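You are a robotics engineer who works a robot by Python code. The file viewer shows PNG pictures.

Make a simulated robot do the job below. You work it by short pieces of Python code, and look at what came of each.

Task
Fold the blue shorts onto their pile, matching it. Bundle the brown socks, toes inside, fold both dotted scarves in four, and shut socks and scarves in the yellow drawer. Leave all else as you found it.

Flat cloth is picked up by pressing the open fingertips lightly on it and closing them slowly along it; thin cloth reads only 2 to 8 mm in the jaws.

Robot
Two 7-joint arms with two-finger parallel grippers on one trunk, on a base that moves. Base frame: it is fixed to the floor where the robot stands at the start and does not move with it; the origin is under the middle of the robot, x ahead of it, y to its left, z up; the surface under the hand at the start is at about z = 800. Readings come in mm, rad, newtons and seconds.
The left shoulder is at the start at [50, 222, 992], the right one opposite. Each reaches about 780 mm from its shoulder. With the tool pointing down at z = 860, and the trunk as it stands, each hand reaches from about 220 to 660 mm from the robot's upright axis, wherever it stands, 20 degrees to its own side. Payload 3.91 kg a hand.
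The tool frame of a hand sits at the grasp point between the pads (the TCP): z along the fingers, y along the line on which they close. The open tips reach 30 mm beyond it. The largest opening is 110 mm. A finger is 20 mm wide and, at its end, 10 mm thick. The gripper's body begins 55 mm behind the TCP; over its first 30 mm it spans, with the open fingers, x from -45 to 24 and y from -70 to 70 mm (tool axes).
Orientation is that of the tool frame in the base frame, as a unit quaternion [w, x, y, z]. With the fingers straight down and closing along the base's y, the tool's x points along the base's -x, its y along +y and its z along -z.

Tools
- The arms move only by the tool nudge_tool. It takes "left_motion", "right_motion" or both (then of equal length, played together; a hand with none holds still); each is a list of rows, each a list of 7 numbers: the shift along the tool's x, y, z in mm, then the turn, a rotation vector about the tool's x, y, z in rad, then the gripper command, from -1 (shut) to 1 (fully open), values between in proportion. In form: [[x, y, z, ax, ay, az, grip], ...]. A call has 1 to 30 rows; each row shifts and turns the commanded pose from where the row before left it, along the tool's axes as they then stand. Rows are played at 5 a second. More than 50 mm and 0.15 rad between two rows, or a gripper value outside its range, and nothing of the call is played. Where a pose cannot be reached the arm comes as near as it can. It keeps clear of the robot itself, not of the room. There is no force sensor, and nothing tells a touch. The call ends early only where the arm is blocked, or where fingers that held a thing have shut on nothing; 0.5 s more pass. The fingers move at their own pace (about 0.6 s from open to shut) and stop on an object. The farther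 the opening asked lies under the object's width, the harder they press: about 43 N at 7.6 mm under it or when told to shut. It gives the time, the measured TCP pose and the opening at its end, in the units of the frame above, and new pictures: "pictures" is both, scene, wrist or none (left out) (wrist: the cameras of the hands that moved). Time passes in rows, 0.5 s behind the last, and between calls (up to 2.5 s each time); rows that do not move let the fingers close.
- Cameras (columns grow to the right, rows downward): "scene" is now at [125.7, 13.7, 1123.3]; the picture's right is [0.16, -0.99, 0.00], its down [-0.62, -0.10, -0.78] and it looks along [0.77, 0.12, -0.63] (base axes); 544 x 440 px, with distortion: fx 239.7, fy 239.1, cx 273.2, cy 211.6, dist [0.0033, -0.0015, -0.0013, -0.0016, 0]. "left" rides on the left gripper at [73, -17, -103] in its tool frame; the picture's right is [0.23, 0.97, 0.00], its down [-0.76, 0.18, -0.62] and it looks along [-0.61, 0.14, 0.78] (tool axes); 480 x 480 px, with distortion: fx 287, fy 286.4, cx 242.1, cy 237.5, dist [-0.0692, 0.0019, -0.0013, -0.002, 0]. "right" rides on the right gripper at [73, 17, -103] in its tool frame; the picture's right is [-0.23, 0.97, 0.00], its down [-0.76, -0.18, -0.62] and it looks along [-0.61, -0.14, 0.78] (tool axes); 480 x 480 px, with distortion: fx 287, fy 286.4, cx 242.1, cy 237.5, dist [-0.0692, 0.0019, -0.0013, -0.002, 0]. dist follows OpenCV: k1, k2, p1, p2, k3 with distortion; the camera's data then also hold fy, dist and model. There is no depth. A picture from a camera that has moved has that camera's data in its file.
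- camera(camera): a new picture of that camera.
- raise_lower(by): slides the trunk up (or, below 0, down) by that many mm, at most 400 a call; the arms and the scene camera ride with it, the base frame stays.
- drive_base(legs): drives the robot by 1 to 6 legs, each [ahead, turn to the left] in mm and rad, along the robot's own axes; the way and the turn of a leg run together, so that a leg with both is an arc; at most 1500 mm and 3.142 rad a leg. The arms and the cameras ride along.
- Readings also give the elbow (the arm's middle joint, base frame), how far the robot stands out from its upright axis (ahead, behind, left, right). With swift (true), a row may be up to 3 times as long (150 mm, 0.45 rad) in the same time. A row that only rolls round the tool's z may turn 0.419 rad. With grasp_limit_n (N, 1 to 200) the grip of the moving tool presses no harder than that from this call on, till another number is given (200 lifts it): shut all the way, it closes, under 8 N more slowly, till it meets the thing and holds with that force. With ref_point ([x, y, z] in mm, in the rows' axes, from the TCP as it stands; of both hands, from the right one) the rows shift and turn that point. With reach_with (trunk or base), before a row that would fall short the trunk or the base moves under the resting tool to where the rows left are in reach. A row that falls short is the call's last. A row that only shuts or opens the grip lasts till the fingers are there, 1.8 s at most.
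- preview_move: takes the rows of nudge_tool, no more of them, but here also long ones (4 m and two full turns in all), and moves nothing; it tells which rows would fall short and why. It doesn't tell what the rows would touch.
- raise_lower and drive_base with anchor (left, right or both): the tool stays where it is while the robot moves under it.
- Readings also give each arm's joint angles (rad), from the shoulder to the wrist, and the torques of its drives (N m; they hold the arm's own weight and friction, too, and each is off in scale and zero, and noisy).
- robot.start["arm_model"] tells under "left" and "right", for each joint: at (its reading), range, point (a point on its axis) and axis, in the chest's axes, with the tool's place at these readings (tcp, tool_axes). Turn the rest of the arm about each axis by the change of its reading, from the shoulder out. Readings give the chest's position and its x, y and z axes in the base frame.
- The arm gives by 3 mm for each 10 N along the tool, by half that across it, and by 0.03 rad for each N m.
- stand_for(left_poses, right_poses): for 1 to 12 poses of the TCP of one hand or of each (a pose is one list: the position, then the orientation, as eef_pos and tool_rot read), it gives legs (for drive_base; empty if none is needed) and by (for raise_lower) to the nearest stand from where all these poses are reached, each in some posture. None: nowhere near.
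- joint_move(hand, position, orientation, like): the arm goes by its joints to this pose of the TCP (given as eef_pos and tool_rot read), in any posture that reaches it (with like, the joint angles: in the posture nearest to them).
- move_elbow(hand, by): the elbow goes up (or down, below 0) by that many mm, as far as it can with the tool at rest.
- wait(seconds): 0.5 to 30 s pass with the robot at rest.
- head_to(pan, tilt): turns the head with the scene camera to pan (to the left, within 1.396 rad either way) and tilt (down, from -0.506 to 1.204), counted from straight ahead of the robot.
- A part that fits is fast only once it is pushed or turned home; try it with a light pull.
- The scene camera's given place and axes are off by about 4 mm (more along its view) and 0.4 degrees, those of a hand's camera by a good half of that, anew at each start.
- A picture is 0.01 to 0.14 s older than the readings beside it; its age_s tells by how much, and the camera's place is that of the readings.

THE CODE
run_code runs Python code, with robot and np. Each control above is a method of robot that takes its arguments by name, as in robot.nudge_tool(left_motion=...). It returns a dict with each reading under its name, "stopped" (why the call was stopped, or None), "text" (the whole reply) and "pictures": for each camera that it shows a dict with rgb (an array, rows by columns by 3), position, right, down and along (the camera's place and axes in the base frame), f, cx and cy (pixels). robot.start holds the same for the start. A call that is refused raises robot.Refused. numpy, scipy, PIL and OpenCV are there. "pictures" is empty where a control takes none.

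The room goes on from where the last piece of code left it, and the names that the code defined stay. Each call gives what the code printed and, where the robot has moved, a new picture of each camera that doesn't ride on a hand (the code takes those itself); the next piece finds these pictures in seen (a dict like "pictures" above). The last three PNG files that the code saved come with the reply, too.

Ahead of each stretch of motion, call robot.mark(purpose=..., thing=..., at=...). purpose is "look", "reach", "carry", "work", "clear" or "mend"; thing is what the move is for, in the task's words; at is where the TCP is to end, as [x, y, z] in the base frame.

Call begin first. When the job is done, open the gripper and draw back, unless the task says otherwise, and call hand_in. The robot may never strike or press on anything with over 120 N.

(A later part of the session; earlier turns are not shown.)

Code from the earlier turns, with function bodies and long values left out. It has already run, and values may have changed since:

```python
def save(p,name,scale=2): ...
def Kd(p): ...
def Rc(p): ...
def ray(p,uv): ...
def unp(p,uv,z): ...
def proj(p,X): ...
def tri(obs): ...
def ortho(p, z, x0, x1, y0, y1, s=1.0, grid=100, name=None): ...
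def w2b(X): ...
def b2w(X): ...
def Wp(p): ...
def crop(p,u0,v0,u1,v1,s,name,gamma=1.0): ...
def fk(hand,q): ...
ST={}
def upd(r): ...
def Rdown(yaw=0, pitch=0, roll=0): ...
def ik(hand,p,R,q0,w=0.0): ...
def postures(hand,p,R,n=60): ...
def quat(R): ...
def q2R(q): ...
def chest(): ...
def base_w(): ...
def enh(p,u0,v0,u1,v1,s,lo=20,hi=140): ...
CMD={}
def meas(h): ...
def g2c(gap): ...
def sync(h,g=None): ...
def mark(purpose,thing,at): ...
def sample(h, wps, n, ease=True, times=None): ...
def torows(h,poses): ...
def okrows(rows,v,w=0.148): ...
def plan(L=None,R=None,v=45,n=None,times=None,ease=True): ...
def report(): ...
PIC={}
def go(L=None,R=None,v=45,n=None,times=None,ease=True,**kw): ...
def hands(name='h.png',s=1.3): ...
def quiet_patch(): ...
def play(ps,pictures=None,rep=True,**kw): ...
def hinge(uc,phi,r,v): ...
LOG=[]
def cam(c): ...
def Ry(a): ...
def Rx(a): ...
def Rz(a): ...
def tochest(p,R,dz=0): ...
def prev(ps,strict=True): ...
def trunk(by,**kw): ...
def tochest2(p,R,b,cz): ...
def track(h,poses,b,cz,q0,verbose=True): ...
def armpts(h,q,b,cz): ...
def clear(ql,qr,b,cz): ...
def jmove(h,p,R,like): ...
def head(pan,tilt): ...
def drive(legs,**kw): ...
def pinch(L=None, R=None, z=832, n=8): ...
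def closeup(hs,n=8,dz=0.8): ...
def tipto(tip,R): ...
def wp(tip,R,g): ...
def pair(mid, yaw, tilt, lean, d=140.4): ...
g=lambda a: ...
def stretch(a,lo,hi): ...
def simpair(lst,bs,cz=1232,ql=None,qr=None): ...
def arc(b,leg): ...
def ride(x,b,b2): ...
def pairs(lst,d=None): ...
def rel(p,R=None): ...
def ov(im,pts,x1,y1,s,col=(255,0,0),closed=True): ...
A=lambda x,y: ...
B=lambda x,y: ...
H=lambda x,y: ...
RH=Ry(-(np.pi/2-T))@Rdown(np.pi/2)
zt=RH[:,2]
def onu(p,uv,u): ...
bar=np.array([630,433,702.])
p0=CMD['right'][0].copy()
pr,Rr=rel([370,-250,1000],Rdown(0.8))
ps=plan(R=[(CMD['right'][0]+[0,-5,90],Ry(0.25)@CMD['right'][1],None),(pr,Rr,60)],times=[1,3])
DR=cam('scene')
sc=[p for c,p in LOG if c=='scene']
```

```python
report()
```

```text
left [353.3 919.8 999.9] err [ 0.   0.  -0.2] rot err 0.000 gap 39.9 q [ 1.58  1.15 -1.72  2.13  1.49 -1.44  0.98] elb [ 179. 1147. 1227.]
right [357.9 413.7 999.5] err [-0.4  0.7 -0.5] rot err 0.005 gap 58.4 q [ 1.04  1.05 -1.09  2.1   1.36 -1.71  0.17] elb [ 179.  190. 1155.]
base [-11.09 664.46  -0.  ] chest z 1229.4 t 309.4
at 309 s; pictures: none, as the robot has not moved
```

```python
p=cam('scene'); save(p,'s.png',2)
print(len(LOG))
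for i,(c,pp) in enumerate(LOG):
    if c=='scene': print(i,pp['position'].round(),np.round(pp['along'],2))
```

```text
123
0 [ 220.   28. 1328.] [ 0.54 -0.01 -0.84]
3 [ 220.   28. 1327.] [ 0.54 -0.01 -0.84]
6 [ 220.   28. 1177.] [ 0.54 -0.01 -0.84]
9 [ 220.   28. 1178.] [ 0.54 -0.01 -0.84]
12 [ 213.   60. 1338.] [ 0.52  0.16 -0.84]
13 [ 217.   79. 1353.] [ 0.61  0.33 -0.72]
16 [ 217.   79. 1353.] [ 0.61  0.33 -0.72]
23 [ 218.   79. 1353.] [ 0.61  0.33 -0.72]
26 [ 218.   79. 1353.] [ 0.61  0.33 -0.72]
27 [ 213. -239. 1353.] [ 0.64  0.27 -0.72]
30 [ 222. -284. 1353.] [ 0.7   0.01 -0.72]
31 [ 222. -284. 1353.] [ 0.7   0.01 -0.72]
32 [ 256. -247. 1353.] [ 0.67  0.19 -0.72]
35 [ 269. -216. 1353.] [ 0.62  0.32 -0.72]
38 [ 227. -201. 1354.] [ 0.49  0.49 -0.72]
39 [ 227. -201. 1354.] [ 0.49  0.49 -0.72]
42 [ 291. -244. 1354.] [ 0.67  0.18 -0.72]
49 [ 291. -244. 1354.] [ 0.67  0.18 -0.72]
52 [ 291. -244. 1354.] [ 0.67  0.18 -0.72]
55 [ 291. -244. 1204.] [ 0.67  0.18 -0.72]
58 [ 290. -244. 1204.] [ 0.67  0.18 -0.72]
61 [ 294. -274. 1204.] [ 0.7   0.   -0.72]
62 [ 294. -274. 1204.] [ 0.7   0.   -0.72]
65 [ 294. -274. 1206.] [ 0.7   0.   -0.72]
71 [ 295. -274. 1344.] [ 0.7   0.   -0.72]
74 [ 295. -274. 1344.] [ 0.7   0.   -0.72]
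78 [ 292. -250. 1344.] [ 0.68  0.14 -0.72]
79 [ 151. -279. 1344.] [ 0.68  0.14 -0.72]
82 [ 287. -251. 1344.] [ 0.68  0.14 -0.72]
83 [ 287. -251. 1344.] [ 0.68  0.14 -0.72]
86 [ 287. -251. 1344.] [ 0.68  0.14 -0.72]
89 [ 287. -251. 1344.] [ 0.68  0.14 -0.72]
92 [ 263. -225. 1344.] [ 0.62  0.32 -0.72]
95 [ 263. -226. 1304.] [ 0.62  0.32 -0.72]
98 [ 262. -226. 1304.] [ 0.62  0.32 -0.72]
101 [ 263. -225. 1304.] [ 0.62  0.32 -0.72]
102 [ 496.  791. 1350.] [ 0.63  0.3  -0.72]
105 [ 497.  791. 1349.] [ 0.63  0.3  -0.72]
108 [ 497.  791. 1351.] [ 0.63  0.3  -0.72]
111 [ 497.  791. 1350.] [ 0.63  0.3  -0.72]
114 [ 497.  791. 1350.] [ 0.63  0.3  -0.72]
115 [ 177.  662. 1350.] [ 0.7  -0.   -0.72]
116 [ 171.  639. 1346.] [ 0.63 -0.2  -0.75]
119 [ 171.  639. 1346.] [ 0.63 -0.2  -0.75]
120 [ 102.  639. 1346.] [ 0.63 -0.2  -0.75]
121 [ 102.  639. 1346.] [ 0.63 -0.2  -0.75]
122 [ 102.  639. 1346.] [ 0.63 -0.2  -0.75]
at 309 s; pictures: s.png
```

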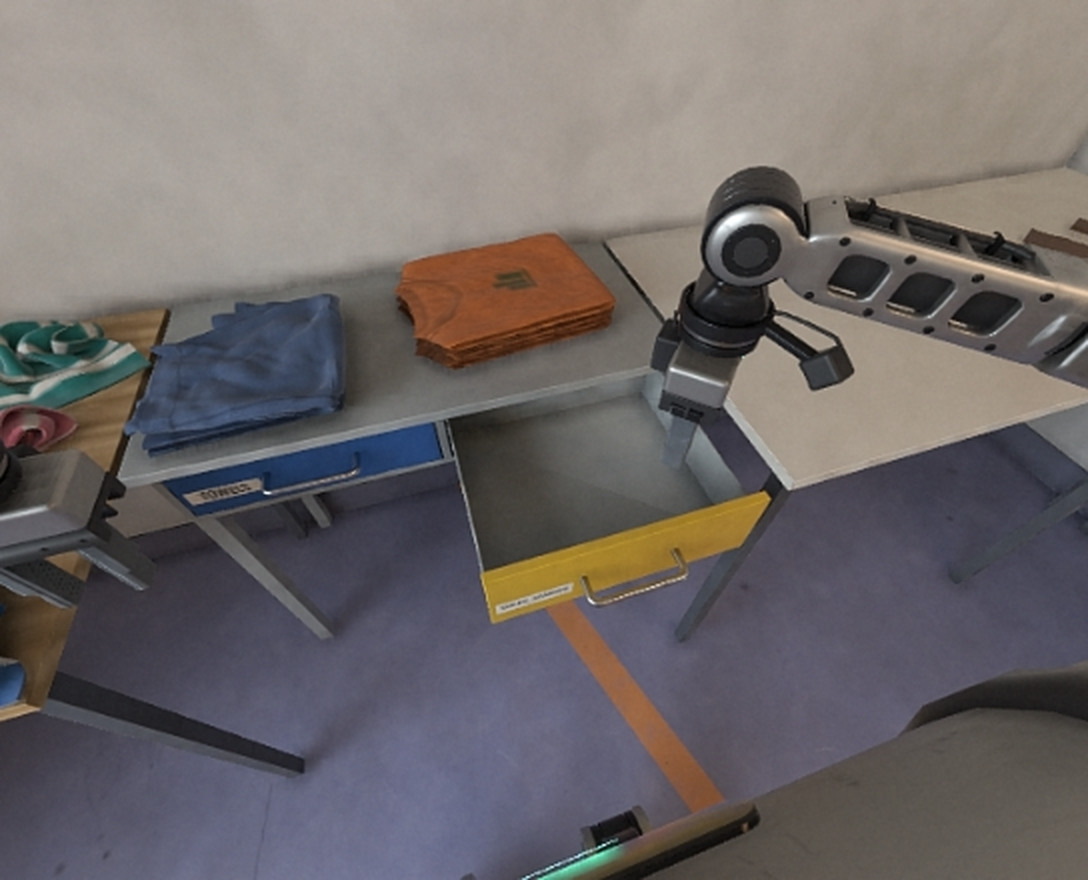

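```python
save(LOG[30][1],'a.png',2)
ortho(LOG[30][1],802,200,1100,-1300,-200,s=1.0,name='b.png')
save(LOG[79][1],'c.png',2)
```

```text
at 309 s; pictures: a.png, b.png, c.png
```

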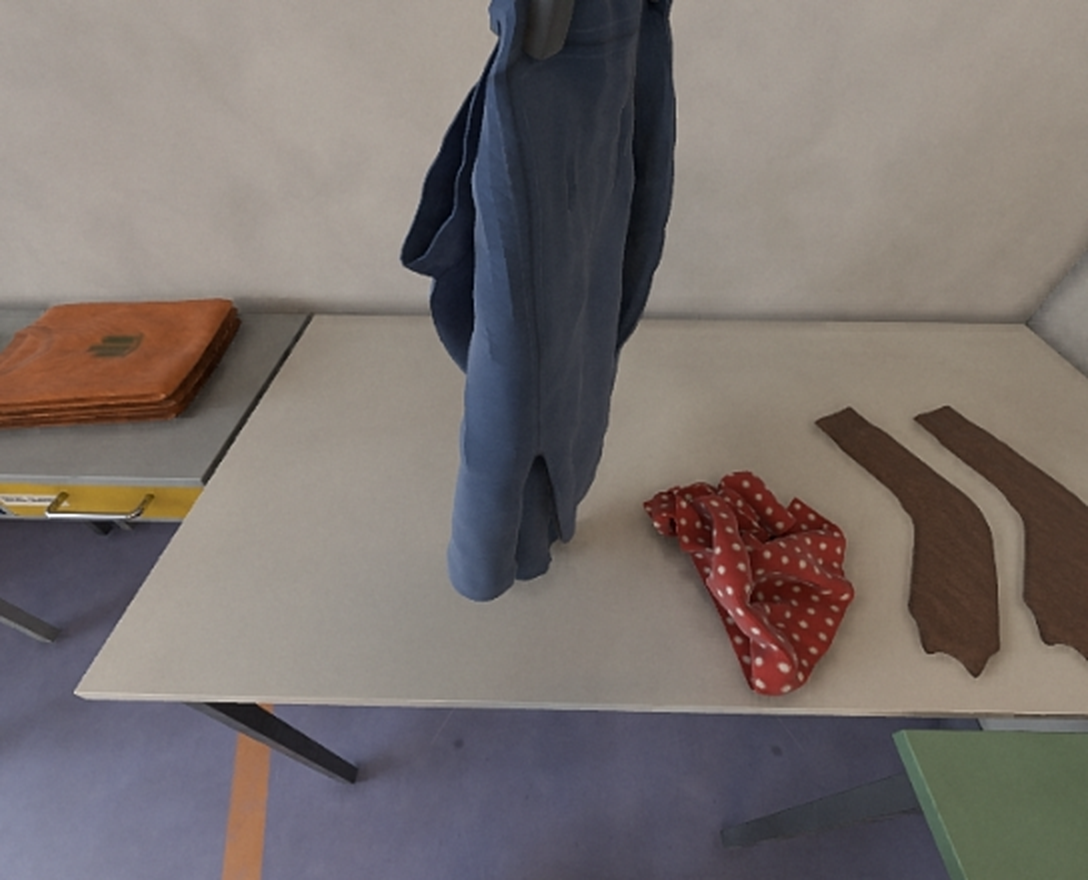

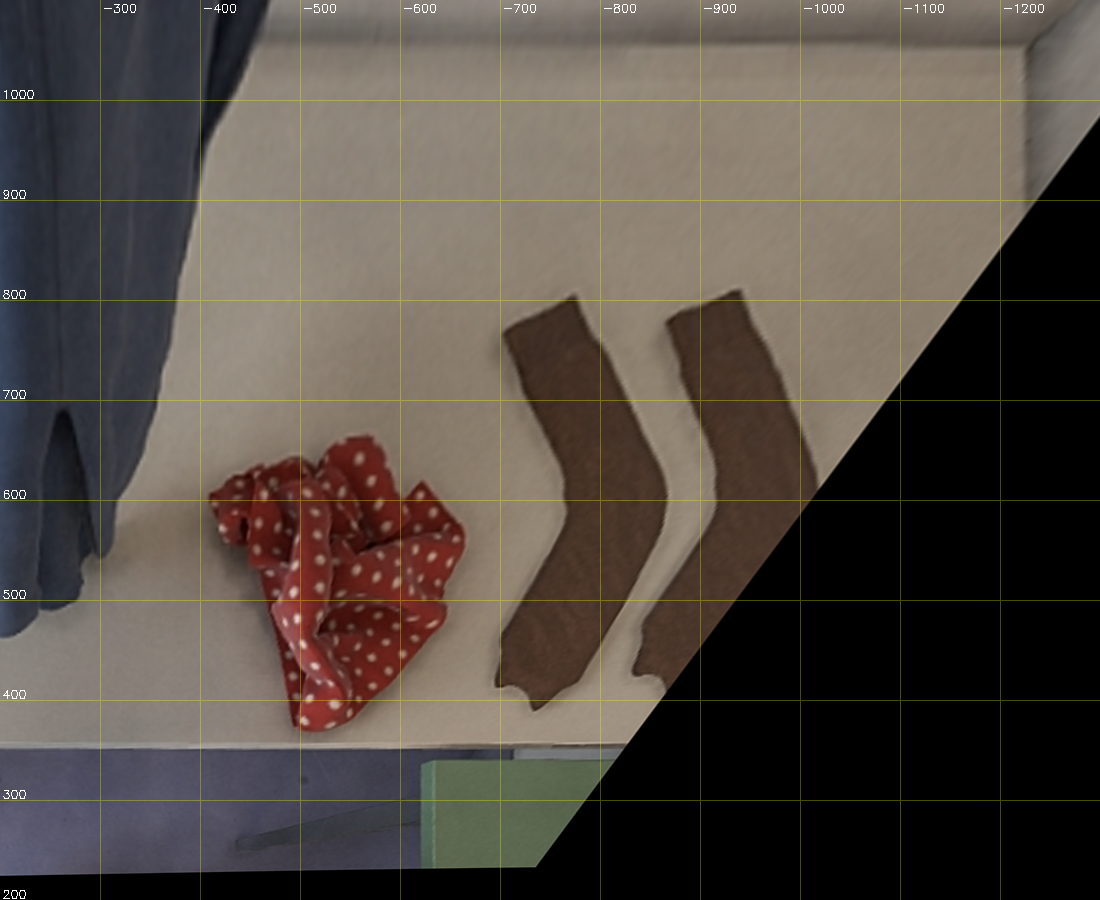

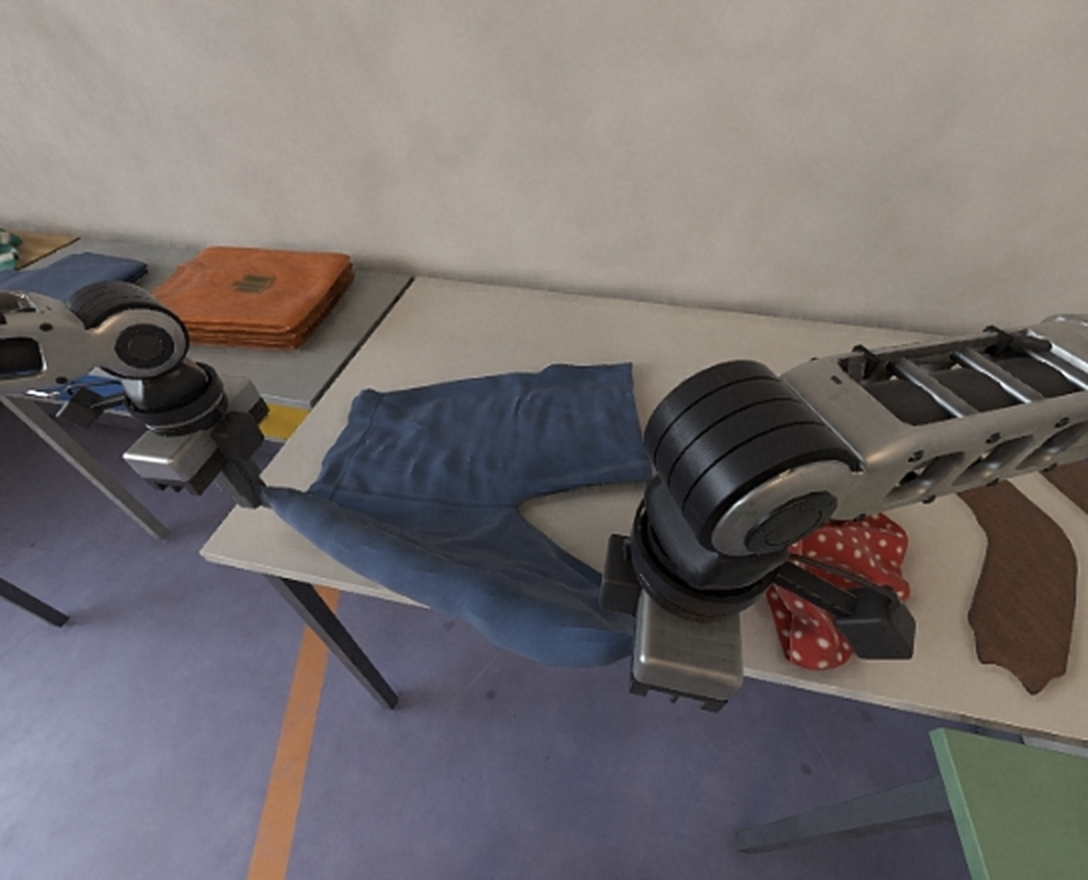

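```python
b=base_w()
b1=arc(b,[0,-1.55]); b2=arc(b1,[865,0]); b3=arc(b2,[250,1.55]); print(b1,b2,b3)
mark('reach','brown socks',[430,-871,900])
drive([[0,-1.55],[865,0]])
save(PIC['scene'],'s.png',2)
```

```text
[np.float64(-11.089347307178116), np.float64(664.4632016720722), np.float64(-1.554)] [np.float64(3.438792243049278), np.float64(-200.41478576962993), np.float64(-1.554)] [np.float64(164.0612044504633), np.float64(-358.9948604403365), np.float64(-0.0040000000000000036)]
left [ 267.2 -563.6  999.4] err [0. 0. 0.] rot err 0.000 gap 39.9 q [ 1.57  1.15 -1.72  2.13  1.49 -1.44  0.98] elb [ 491. -383. 1227.]
right [-238.9 -578.8  998.6] err [0. 0. 0.] rot err 0.000 gap 58.4 q [ 1.04  1.05 -1.09  2.1   1.36 -1.71  0.17] elb [-466. -404. 1155.]
base [   3.29 -201.91   -1.55] chest z 1229.4 t 317.6
at 318 s; pictures: scene, s.png
```

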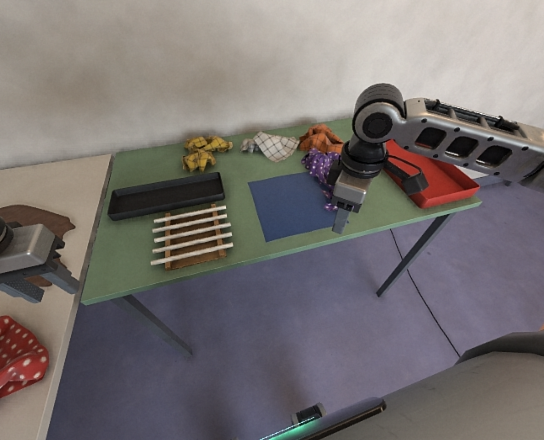

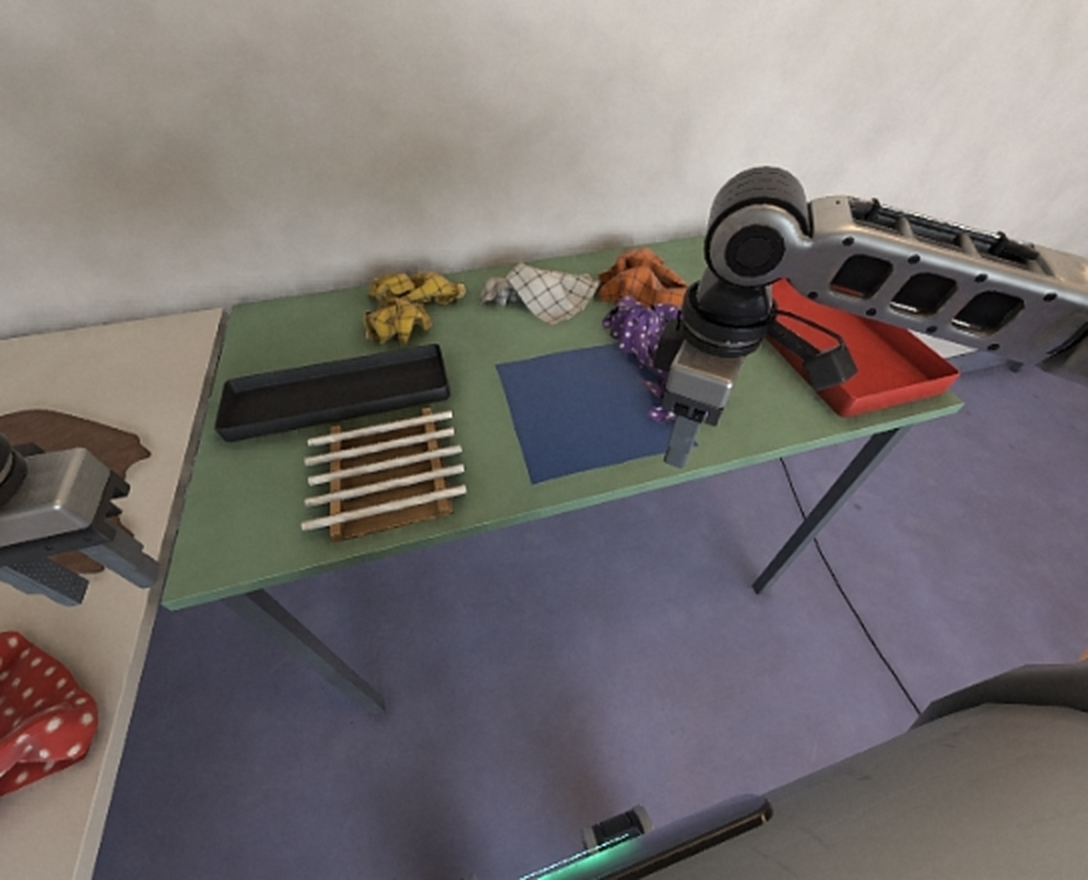

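```python
PG=PIC['scene']
crop(PG,220,100,420,250,6,'a.png',0.8)
ortho(PG,802,-1000,500,-1400,-500,s=0.8,name='b.png')
hands('h.png')
```

```text
at 318 s; pictures: a.png, b.png, h.png
```

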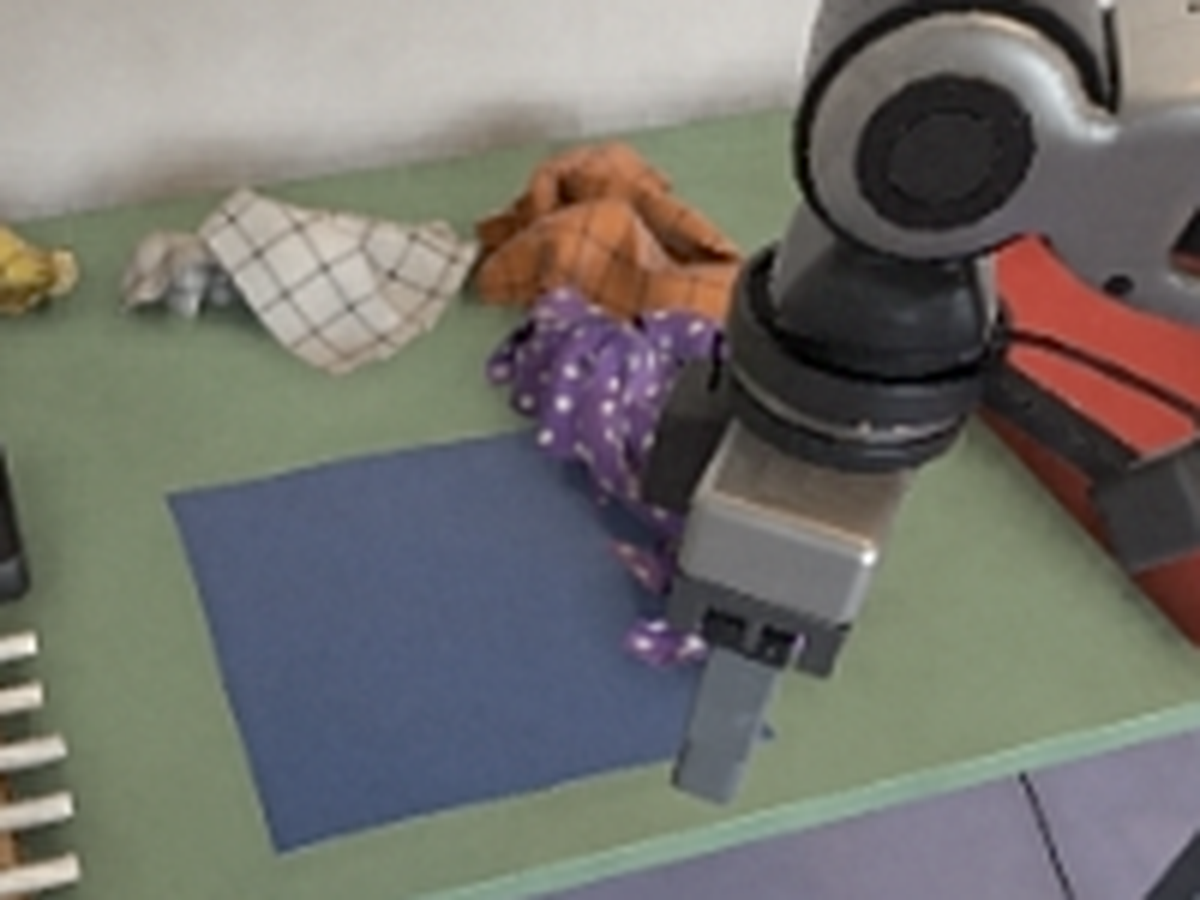

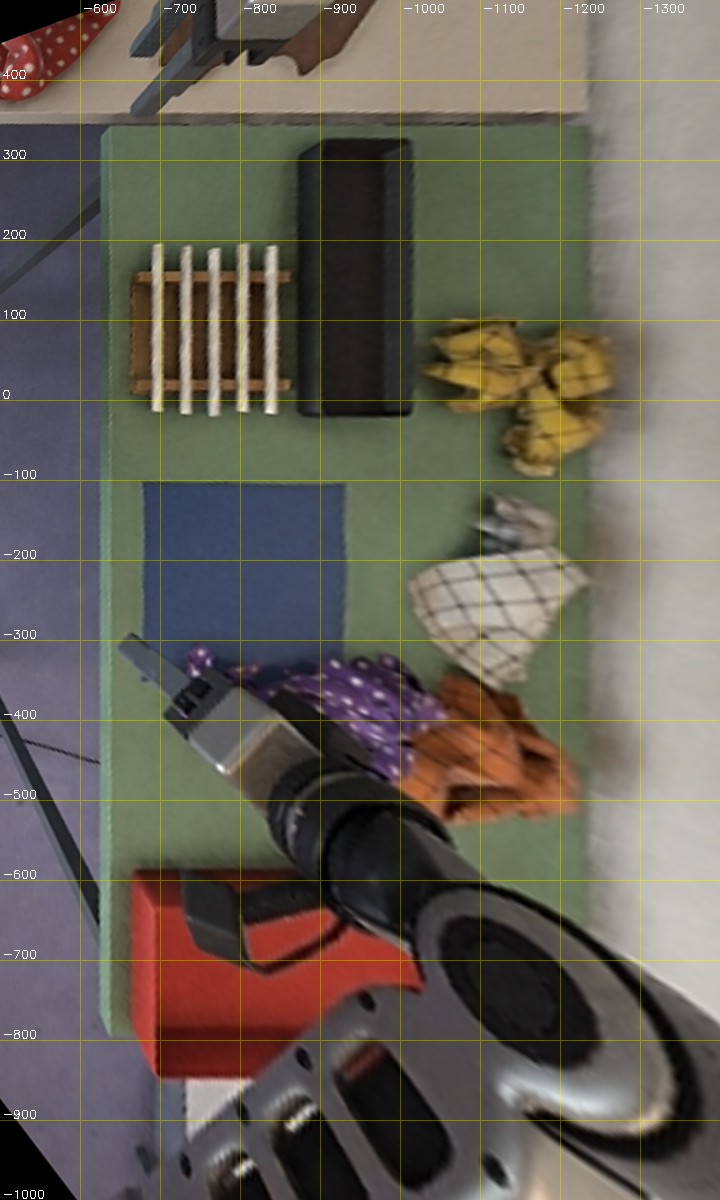

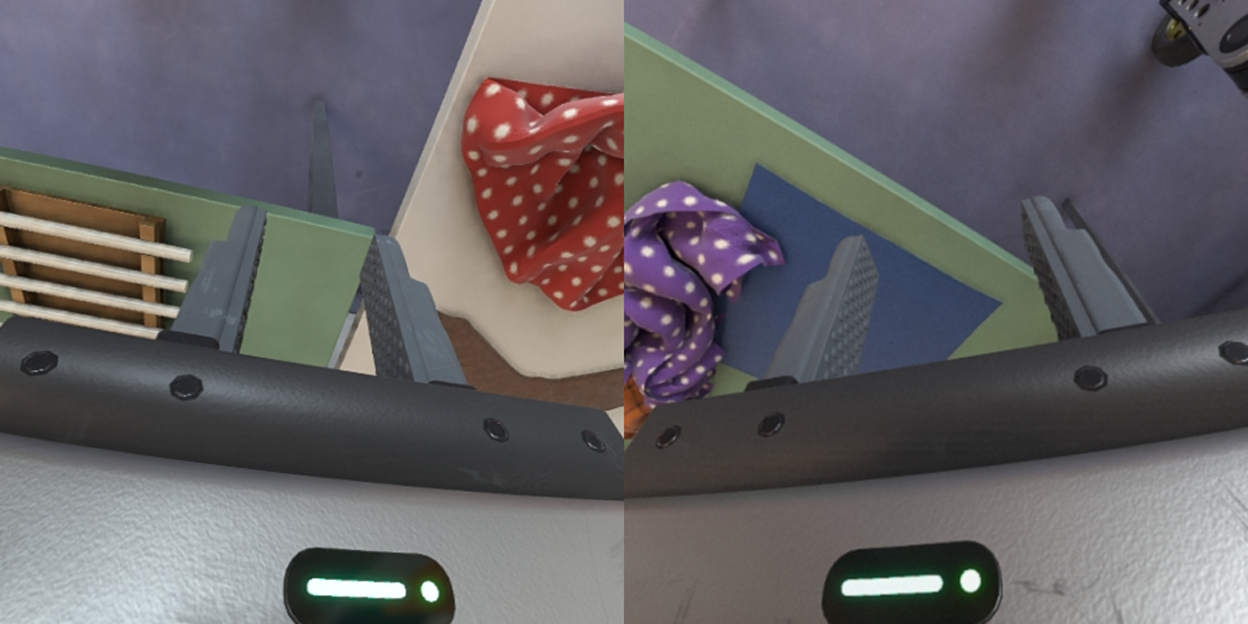

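```python
PR0=PIC['right']
crop(PR0,0,110,180,340,5,'a.png',0.9)
ortho(PR0,815,-550,-150,-1100,-600,s=2,grid=50,name='b.png')
ortho(PG,815,-550,-150,-1100,-600,s=2,grid=50,name='c.png')
```

```text
at 318 s; pictures: a.png, b.png, c.png
```

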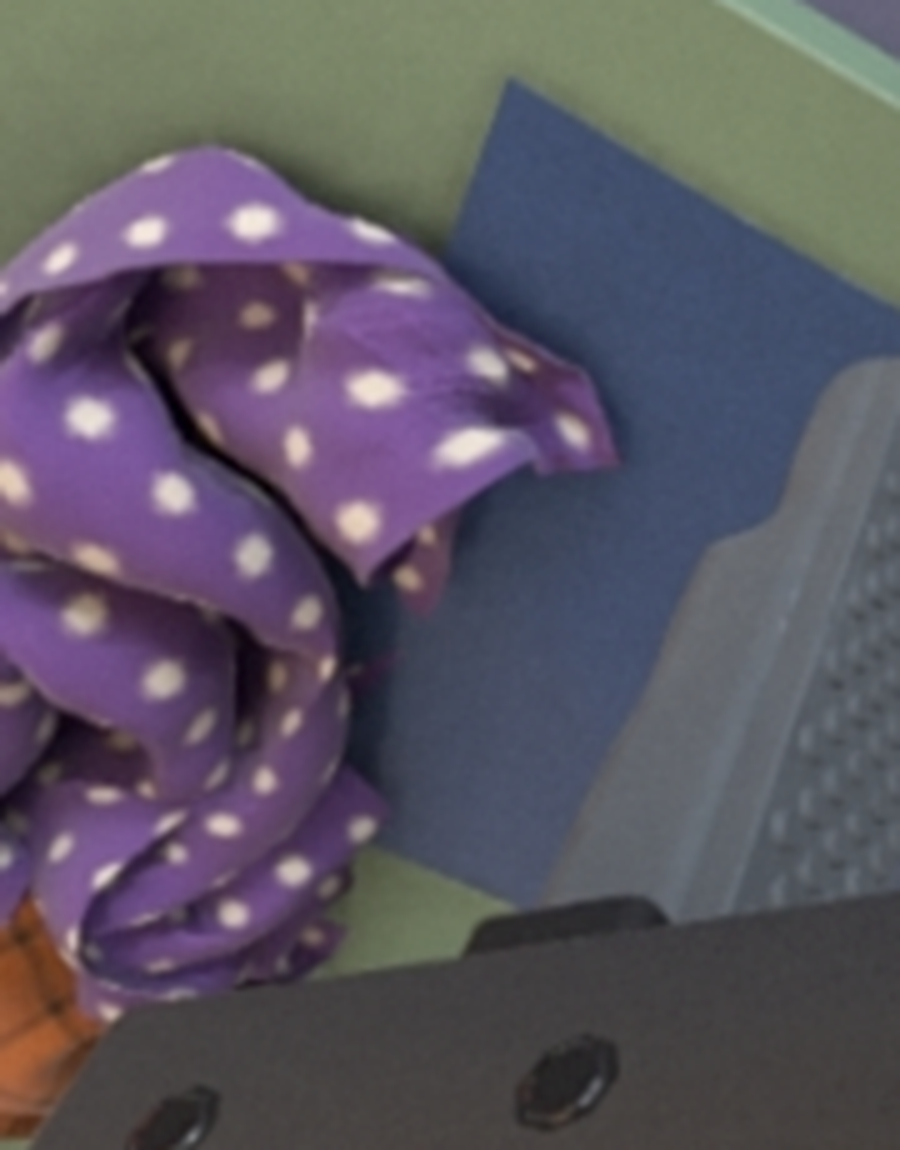

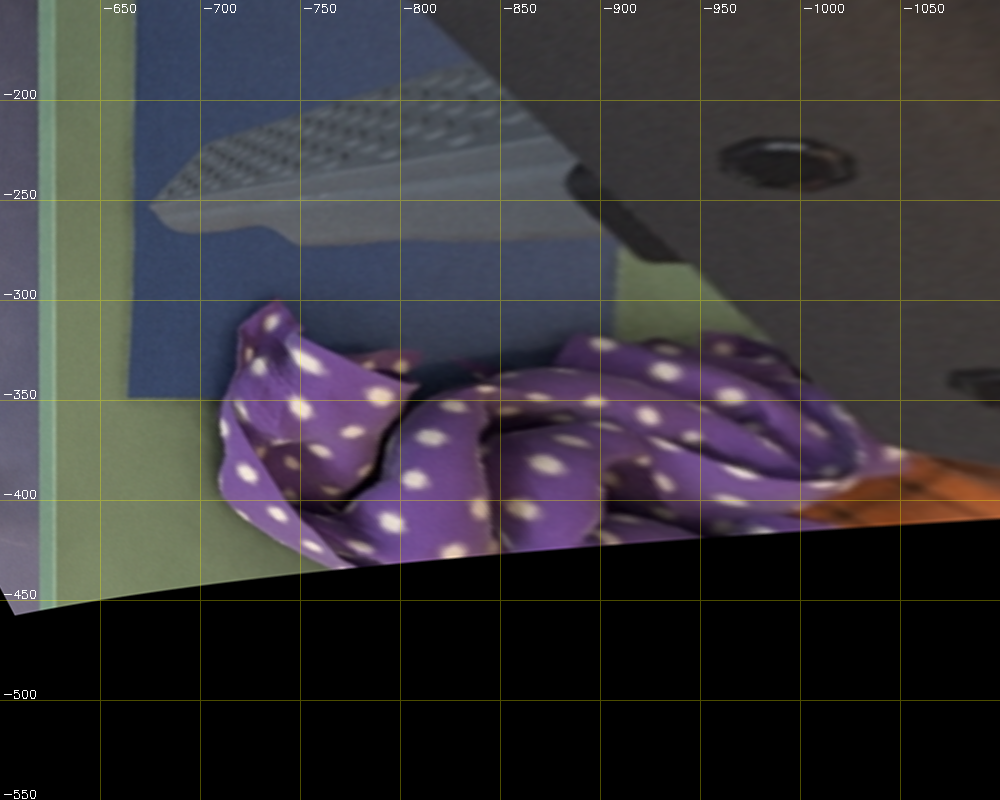

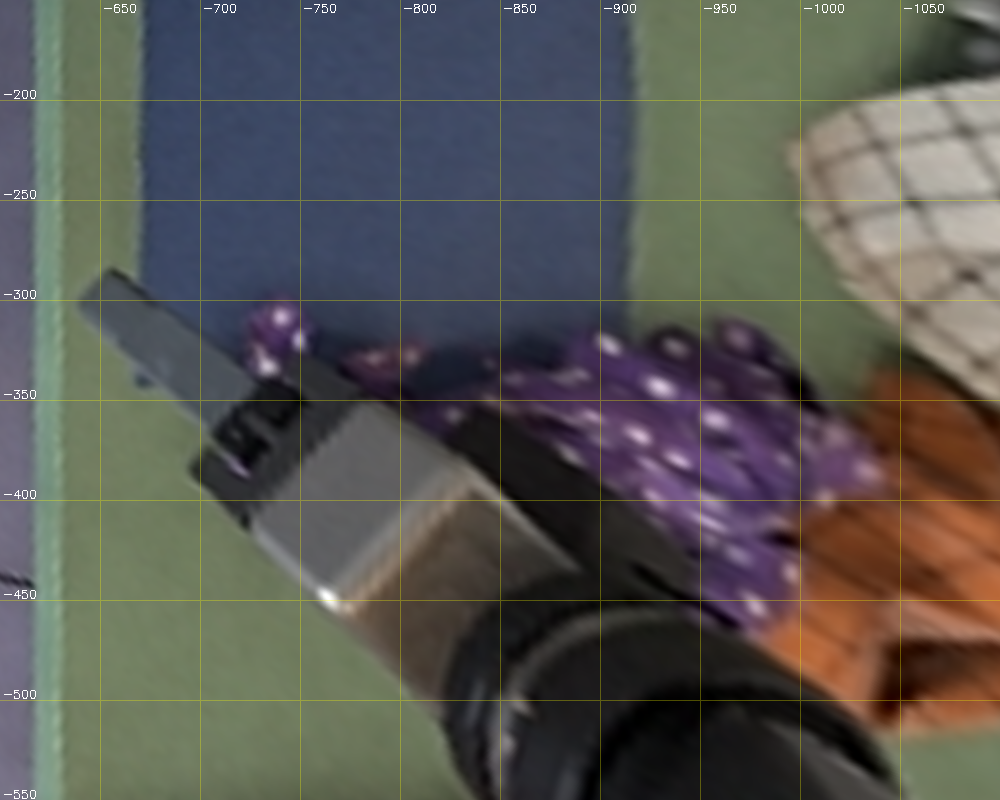

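```python
mark('reach','dotted scarf (purple)',[-335,-775,845])
Rg=Rdown(-1.45,0.15)
ps=plan(R=[([-335,-735,965],Rg,45)],v=40)
prev(ps); play(ps)
PR1=cam('right'); crop(PR1,0,0,480,300,2,'a.png',0.9)
PG1=cam('scene'); crop(PG1,220,100,420,250,5,'b.png',0.8)
ortho(PR1,825,-550,-150,-1100,-600,s=2,grid=50,name='c.png')
```

```text
7 rows: every row is in reach
left [ 267.3 -562.1  999.8] err [0.  1.4 0.4] rot err 0.003 gap 39.9 q [ 1.57  1.15 -1.72  2.13  1.49 -1.44  0.98] elb [ 491. -383. 1227.]
right [-334.3 -733.8  965.8] err [0.7 1.2 0.8] rot err 0.005 gap 44.4 q [ 1.05  0.9  -1.02  1.41  1.2  -1.49  0.3 ] elb [-439. -435. 1140.]
base [   4.25 -202.64   -1.55] chest z 1229.4 t 320.0
at 320 s; pictures: scene, a.png, b.png, c.png
```

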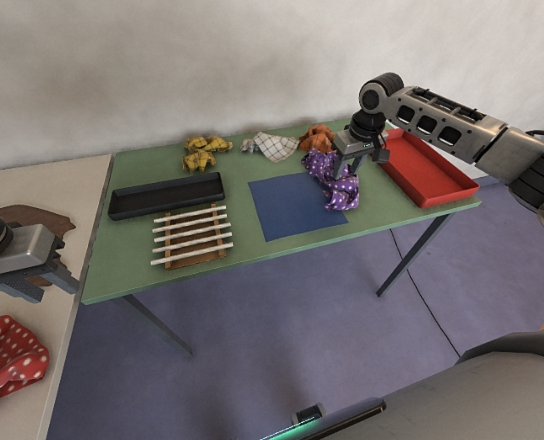

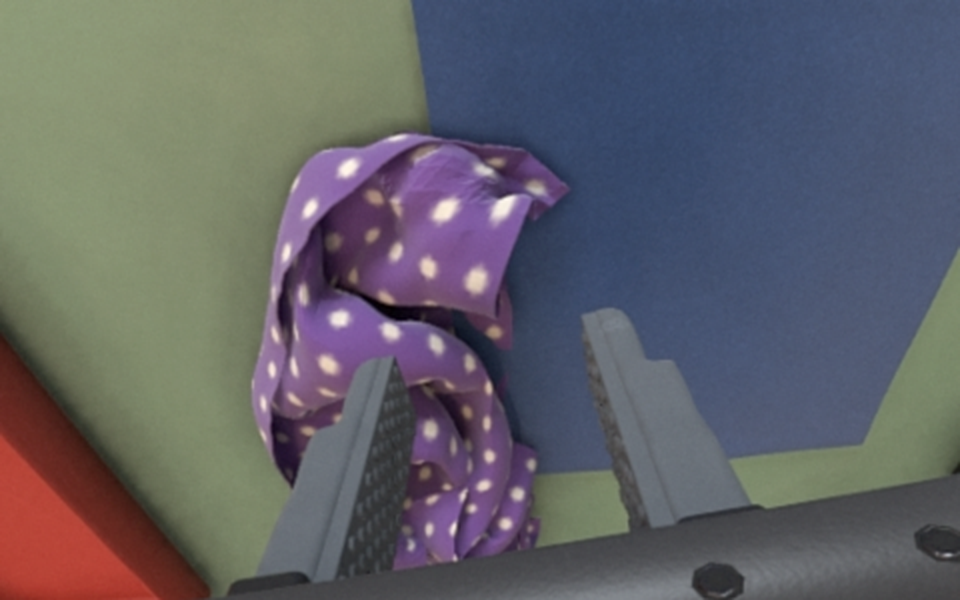

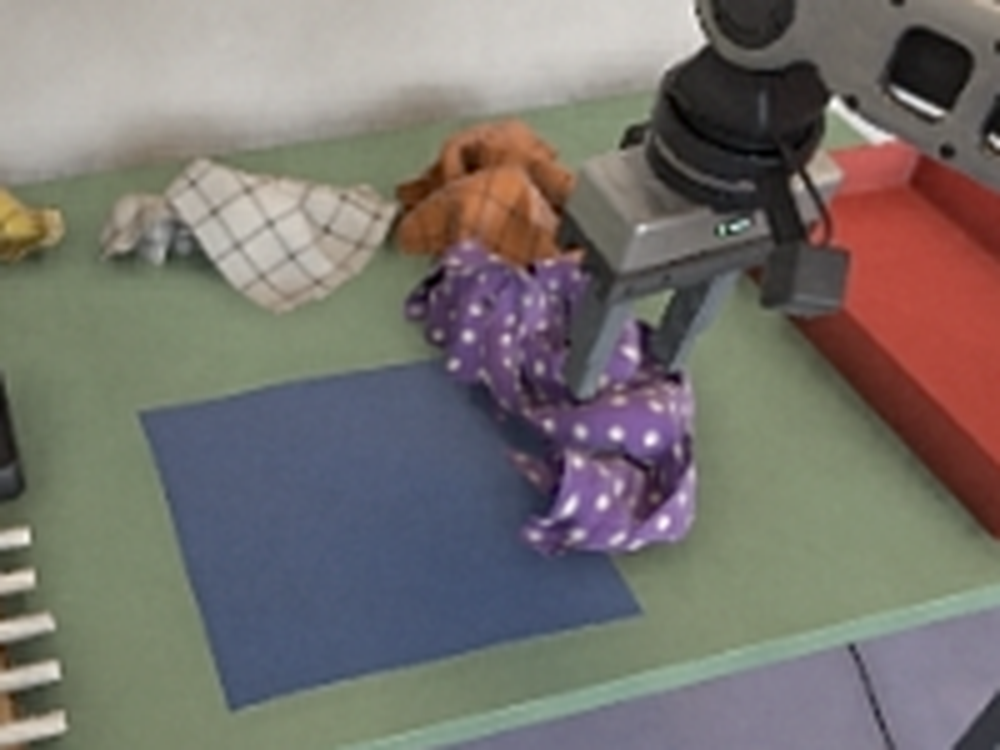

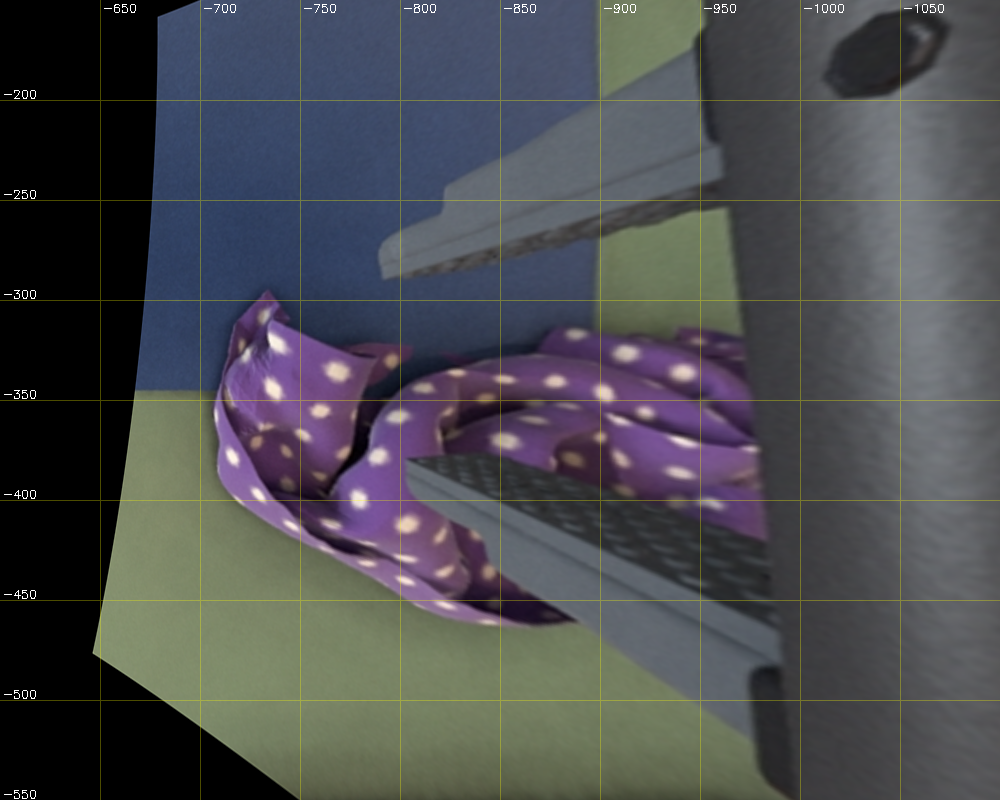

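```python
crop(PR1,180,50,310,250,6,'a.png',0.75)
crop(PR0,40,160,140,290,8,'b.png',0.75)
crop(PG1,305,175,370,220,14,'c.png',0.8)
for nm,a,b in [('peak',(365/5,110+580/5),(497/2,317/2)),('low',(425/5,110+610/5),(510/2,348/2)),('tip',(620/5,110+465/5),(568/2,188/2)),('far',(388/5,110+805/5),(535/2,447/2)),('mat',(512/5,110+78/5),None)]:
    if b: print(nm,tri([(PR0,np.array(a)),(PR1,np.array(b))]))
```

```text
peak (array([-330.15, -765.79,  858.16]), [array([1.5, 2.2]), array([-3.1, -1.6])])
low (array([-324.7 , -813.33,  812.09]), [array([1. , 1.5]), array([-1.9, -1.1])])
tip (array([-296.16, -733.4 ,  823.29]), [array([0.8, 1.2]), array([-1.7, -0.9])])
far (array([-314.52, -870.07,  828.7 ]), [array([0.2, 0.5]), array([-0.5, -0.4])])
at 320 s; pictures: a.png, b.png, c.png
```

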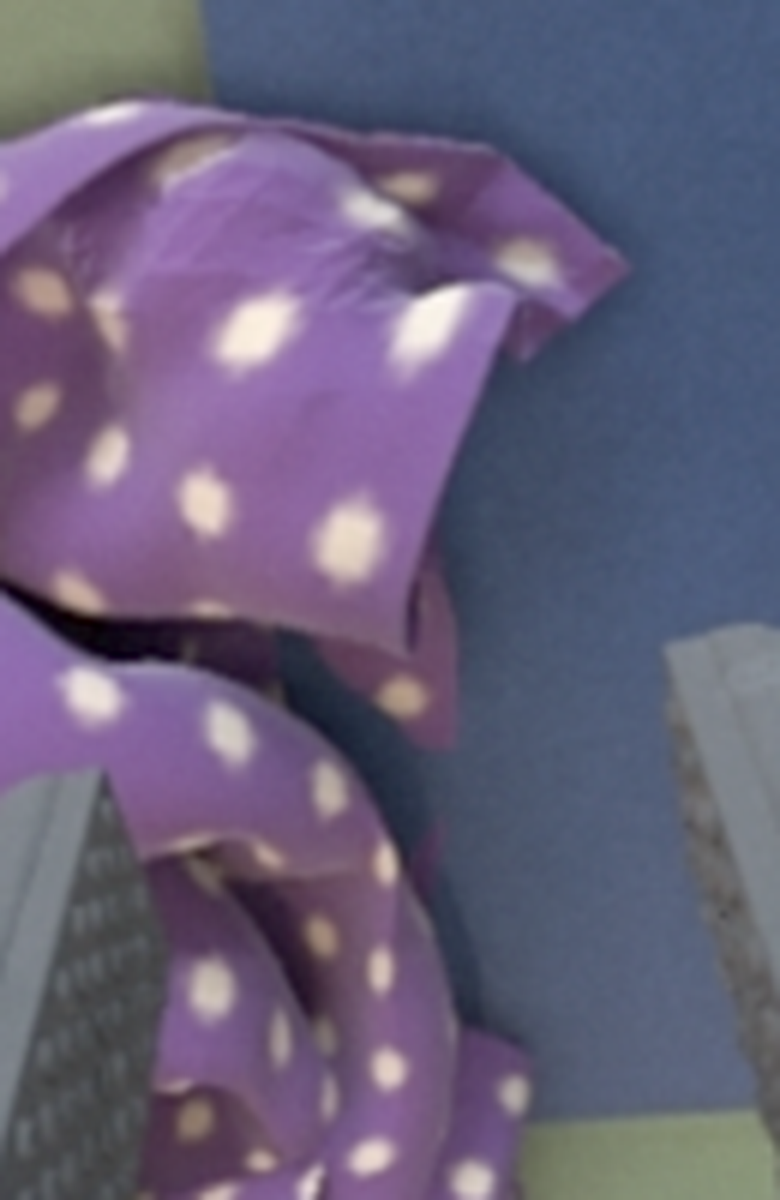

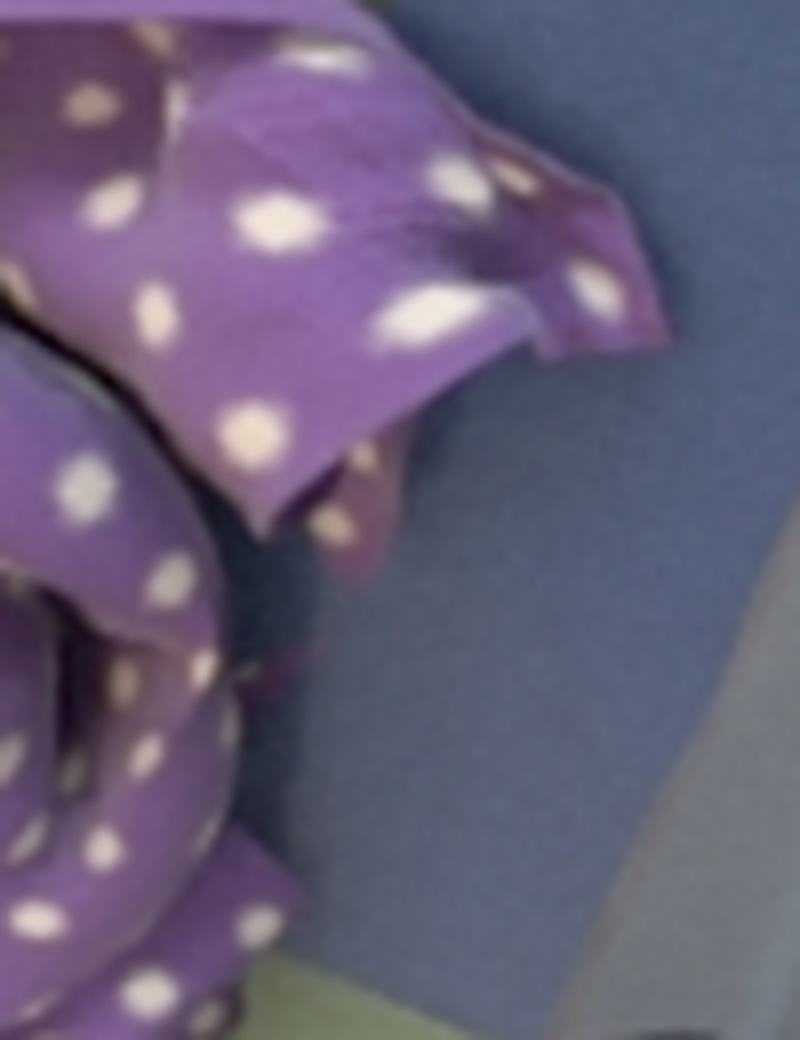

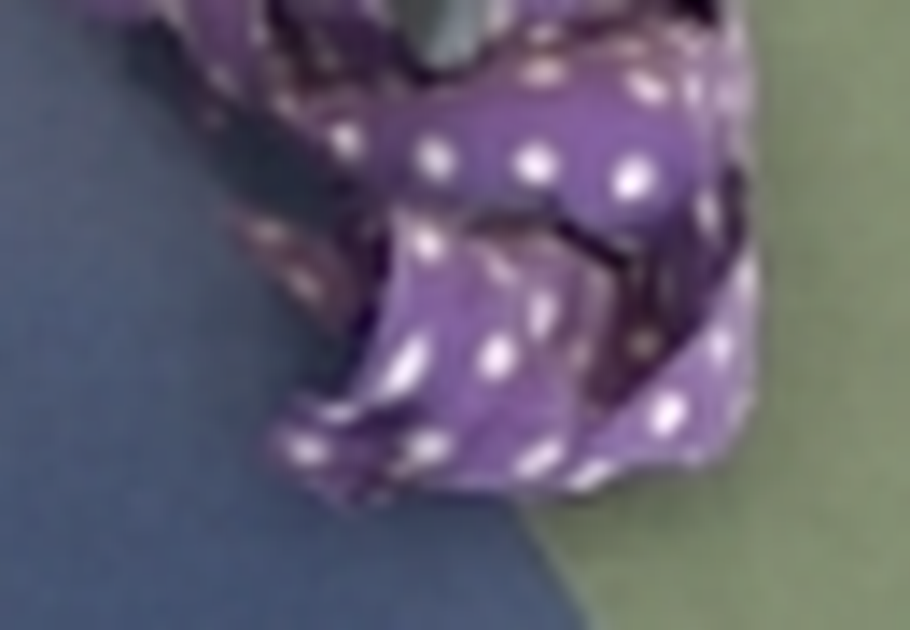

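```python
f0=lambda x,y:np.array([40+x/8-0.5,160+y/8-0.5]); f1=lambda x,y:np.array([180+x/6-0.5,50+y/6-0.5]); f2=lambda x,y:np.array([305+x/14-0.5,175+y/14-0.5])
for nm,a,b,c in [('tip',(672,348),(630,268),(265,440)),('dot1',(598,290),(528,262),(308,450)),('dot2',(512,178),(410,186),None),('dot3',(462,185),(375,210),(425,448)),('dot4',(428,315),(430,325),(405,368)),('dot5',(280,220),(255,332),(497,358)),('dot6',(253,435),(348,542),(428,242)),('notch',(545,358),(522,362),None),('bend',(612,190),(492,150),None),('crest',(520,295),(512,290),None)]:
    obs=[(PR0,f0(*a)),(PR1,f1(*b))]+([(PG1,f2(*c))] if c else [])
    X,e=tri(obs); print(nm,X.round(1),e)
print('mat corner',tri([(PR0,np.array([1003/1.3-480,303/1.3])),(PG1,np.array([220+230/5-0.5,100+711/5-0.5]))]))
print('mat corner2',tri([(PR0,np.array([512/5-.5,110+78/5-.5])),(PG1,np.array([220+643/5-0.5,100+613/5-0.5]))]))
print('mat corner3',tri([(PR1,np.array([864/2-.5,443/2-.5])),(PG1,np.array([220+138/5-0.5,100+411/5-0.5]))]))
```

```text
tip [-295.7 -734.2  825.1] [array([0.9, 2.7]), array([-1.3,  0.8]), array([0.6, 0.8])]
dot1 [-308.2 -735.7  817.3] [array([1.5, 2.2]), array([-1. ,  1.6]), array([0.8, 0.7])]
dot2 [-324.1 -720.4  822.3] [array([1.3, 1.6]), array([-2.5, -1.1])]
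dot3 [-328.2 -723.9  824.8] [array([2. , 2.3]), array([-1.4,  1.4]), array([0.8, 0.6])]
dot4 [-323.2 -731.7  843.1] [array([2.1, 2.2]), array([-1.7,  1.2]), array([0.6, 0.5])]
dot5 [-344.8 -731.3  839.9] [array([1.9, 2.5]), array([-1.6,  1. ]), array([0.7, 0.6])]
dot6 [-336.  -753.1  855.5] [array([1.8, 2.2]), array([-1.5,  1.5]), array([0.6, 0.7])]
notch [-311.  -743.2  826.3] [array([1. , 1.4]), array([-2., -1.])]
bend [-312.8 -719.4  815.5] [array([1.1, 1.4]), array([-2.2, -1. ])]
crest [-314.3 -728.5  836.1] [array([2.1, 3. ]), array([-4.4, -2.4])]
mat corner (array([-100.66, -671.15,  808.23]), [array([-0.6,  1.6]), array([0.3, 0.8])])
mat corner2 (array([-349.86, -672.71,  803.54]), [array([-0.2,  3.2]), array([0.7, 0.9])])
mat corner3 (array([-102.69, -915.93,  812.32]), [array([0.3, 2.4]), array([0.2, 0.9])])
at 320 s; pictures: none, as the robot has not moved
```

```python
Rg=Rdown(0)
ps=plan(R=[([-308,-732,900],Rdown(-0.1),50),([-305,-732,865],Rg,50),([-305,-732,841],Rg,50)],v=35,times=[3,1,1.3])
prev(ps); play(ps)
p=cam('right'); crop(p,0,0,480,300,2,'a.png',0.9)
```

```text
Traceback (most recent call last):
  File "code93", line 2, in <module>
    ps=plan(R=[([-308,-732,900],Rdown(-0.1),50),([-305,-732,865],Rg,50),([-305,-732,841],Rg,50)],v=35,times=[3,1,1.3])
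  File "code15", line 47, in plan
    ps={h:sample(h,w,k,ease,times) for h,w in W.items()}
          ~~~~~~^^^^^^^^^^^^^^^^^^
  File "code15", line 34, in sample
    pp=PchipInterpolator(t,Ps)(s) if len(t)>2 else Ps[0]+s[:,None]*(Ps[1]-Ps[0])
       ~~~~~~~~~~~~~~~~~^^^^^^
ValueError: `x` must be strictly increasing sequence.
at 320 s; pictures: none, as the robot has not moved
```

```python
ps=plan(R=[([-308,-732,900],Rdown(-0.1),50),([-305,-732,865],Rg,50),([-305,-732,841],Rg,50)],v=35,times=[3,4,5.3])
prev(ps); play(ps)
p=cam('right'); crop(p,0,0,480,300,2,'a.png',0.9)
```

```text
19 rows: every row is in reach
left [ 267.3 -562.1  999.8] err [0.  1.4 0.4] rot err 0.003 gap 39.9 q [ 1.58  1.15 -1.72  2.13  1.49 -1.44  0.98] elb [ 491. -382. 1227.]
right [-304.2 -731.8  841.8] err [0.8 0.2 0.8] rot err 0.003 gap 50.8 q [ 1.    0.68 -1.22  1.08  1.2  -1.34 -1.2 ] elb [-389. -465. 1104.]
base [   4.25 -202.64   -1.55] chest z 1228.7 t 324.1
at 324 s; pictures: scene, a.png
```

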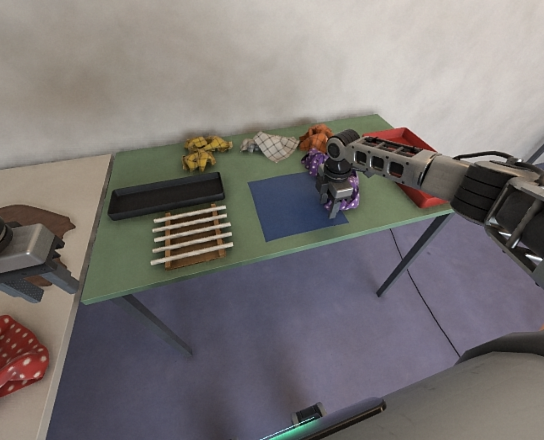

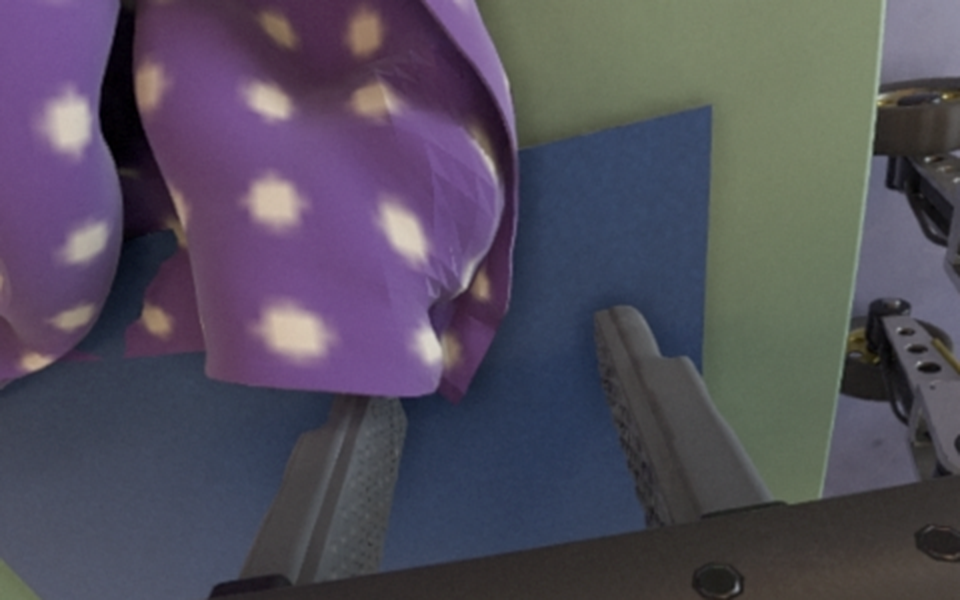

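```python
PR2=p
g2=lambda x,y:np.array([x/2-0.5,y/2-0.5])
print('tip',tri([(PR1,f1(630,268)),(PR2,g2(458,403))]))
print('dot1',tri([(PR1,f1(528,262)),(PR2,g2(448,352))]))
print('bend',tri([(PR1,f1(492,150)),(PR2,g2(500,325))]))
print('dot6',tri([(PR1,f1(348,542)),(PR2,g2(293,332))]))
print('low',tri([(PR1,f1(455,745)),(PR2,g2(125,357))]))
print('mat',tri([(PR0,np.array([512/5-.5,110+78/5-.5])),(PR2,g2(711,105))]))
print('tips',proj(PR2,[[-305+du,-732+dv,812] for du in (-10,10) for dv in (-25,0,25)])*2)
```

```text
tip (array([-290.98, -743.7 ,  797.69]), [array([-0.3, -0.7]), array([-0.8,  0.7])])
dot1 (array([-305.46, -743.03,  792.89]), [array([-0.3, -0.7]), array([-0.8,  0.8])])
bend (array([-310.01, -726.7 ,  792.91]), [array([-0.6, -0.9]), array([-1. ,  1.2])])
dot6 (array([-335.52, -766.49,  829.41]), [array([0.2, 0.5]), array([ 0.8, -0.5])])
low (array([-322.85, -841.23,  780.56]), [array([-0.6,  3.5]), array([ 6.8, -1.2])])
mat (array([-352.71, -670.14,  800.86]), [array([-1.1, -1.2]), array([-1.4,  3.8])])
tips [[379.03 365.21]
 [473.43 344.57]
 [572.38 323.43]
 [403.41 427.96]
 [491.23 410.39]
 [582.86 392.24]]
at 324 s; pictures: none, as the robot has not moved
```

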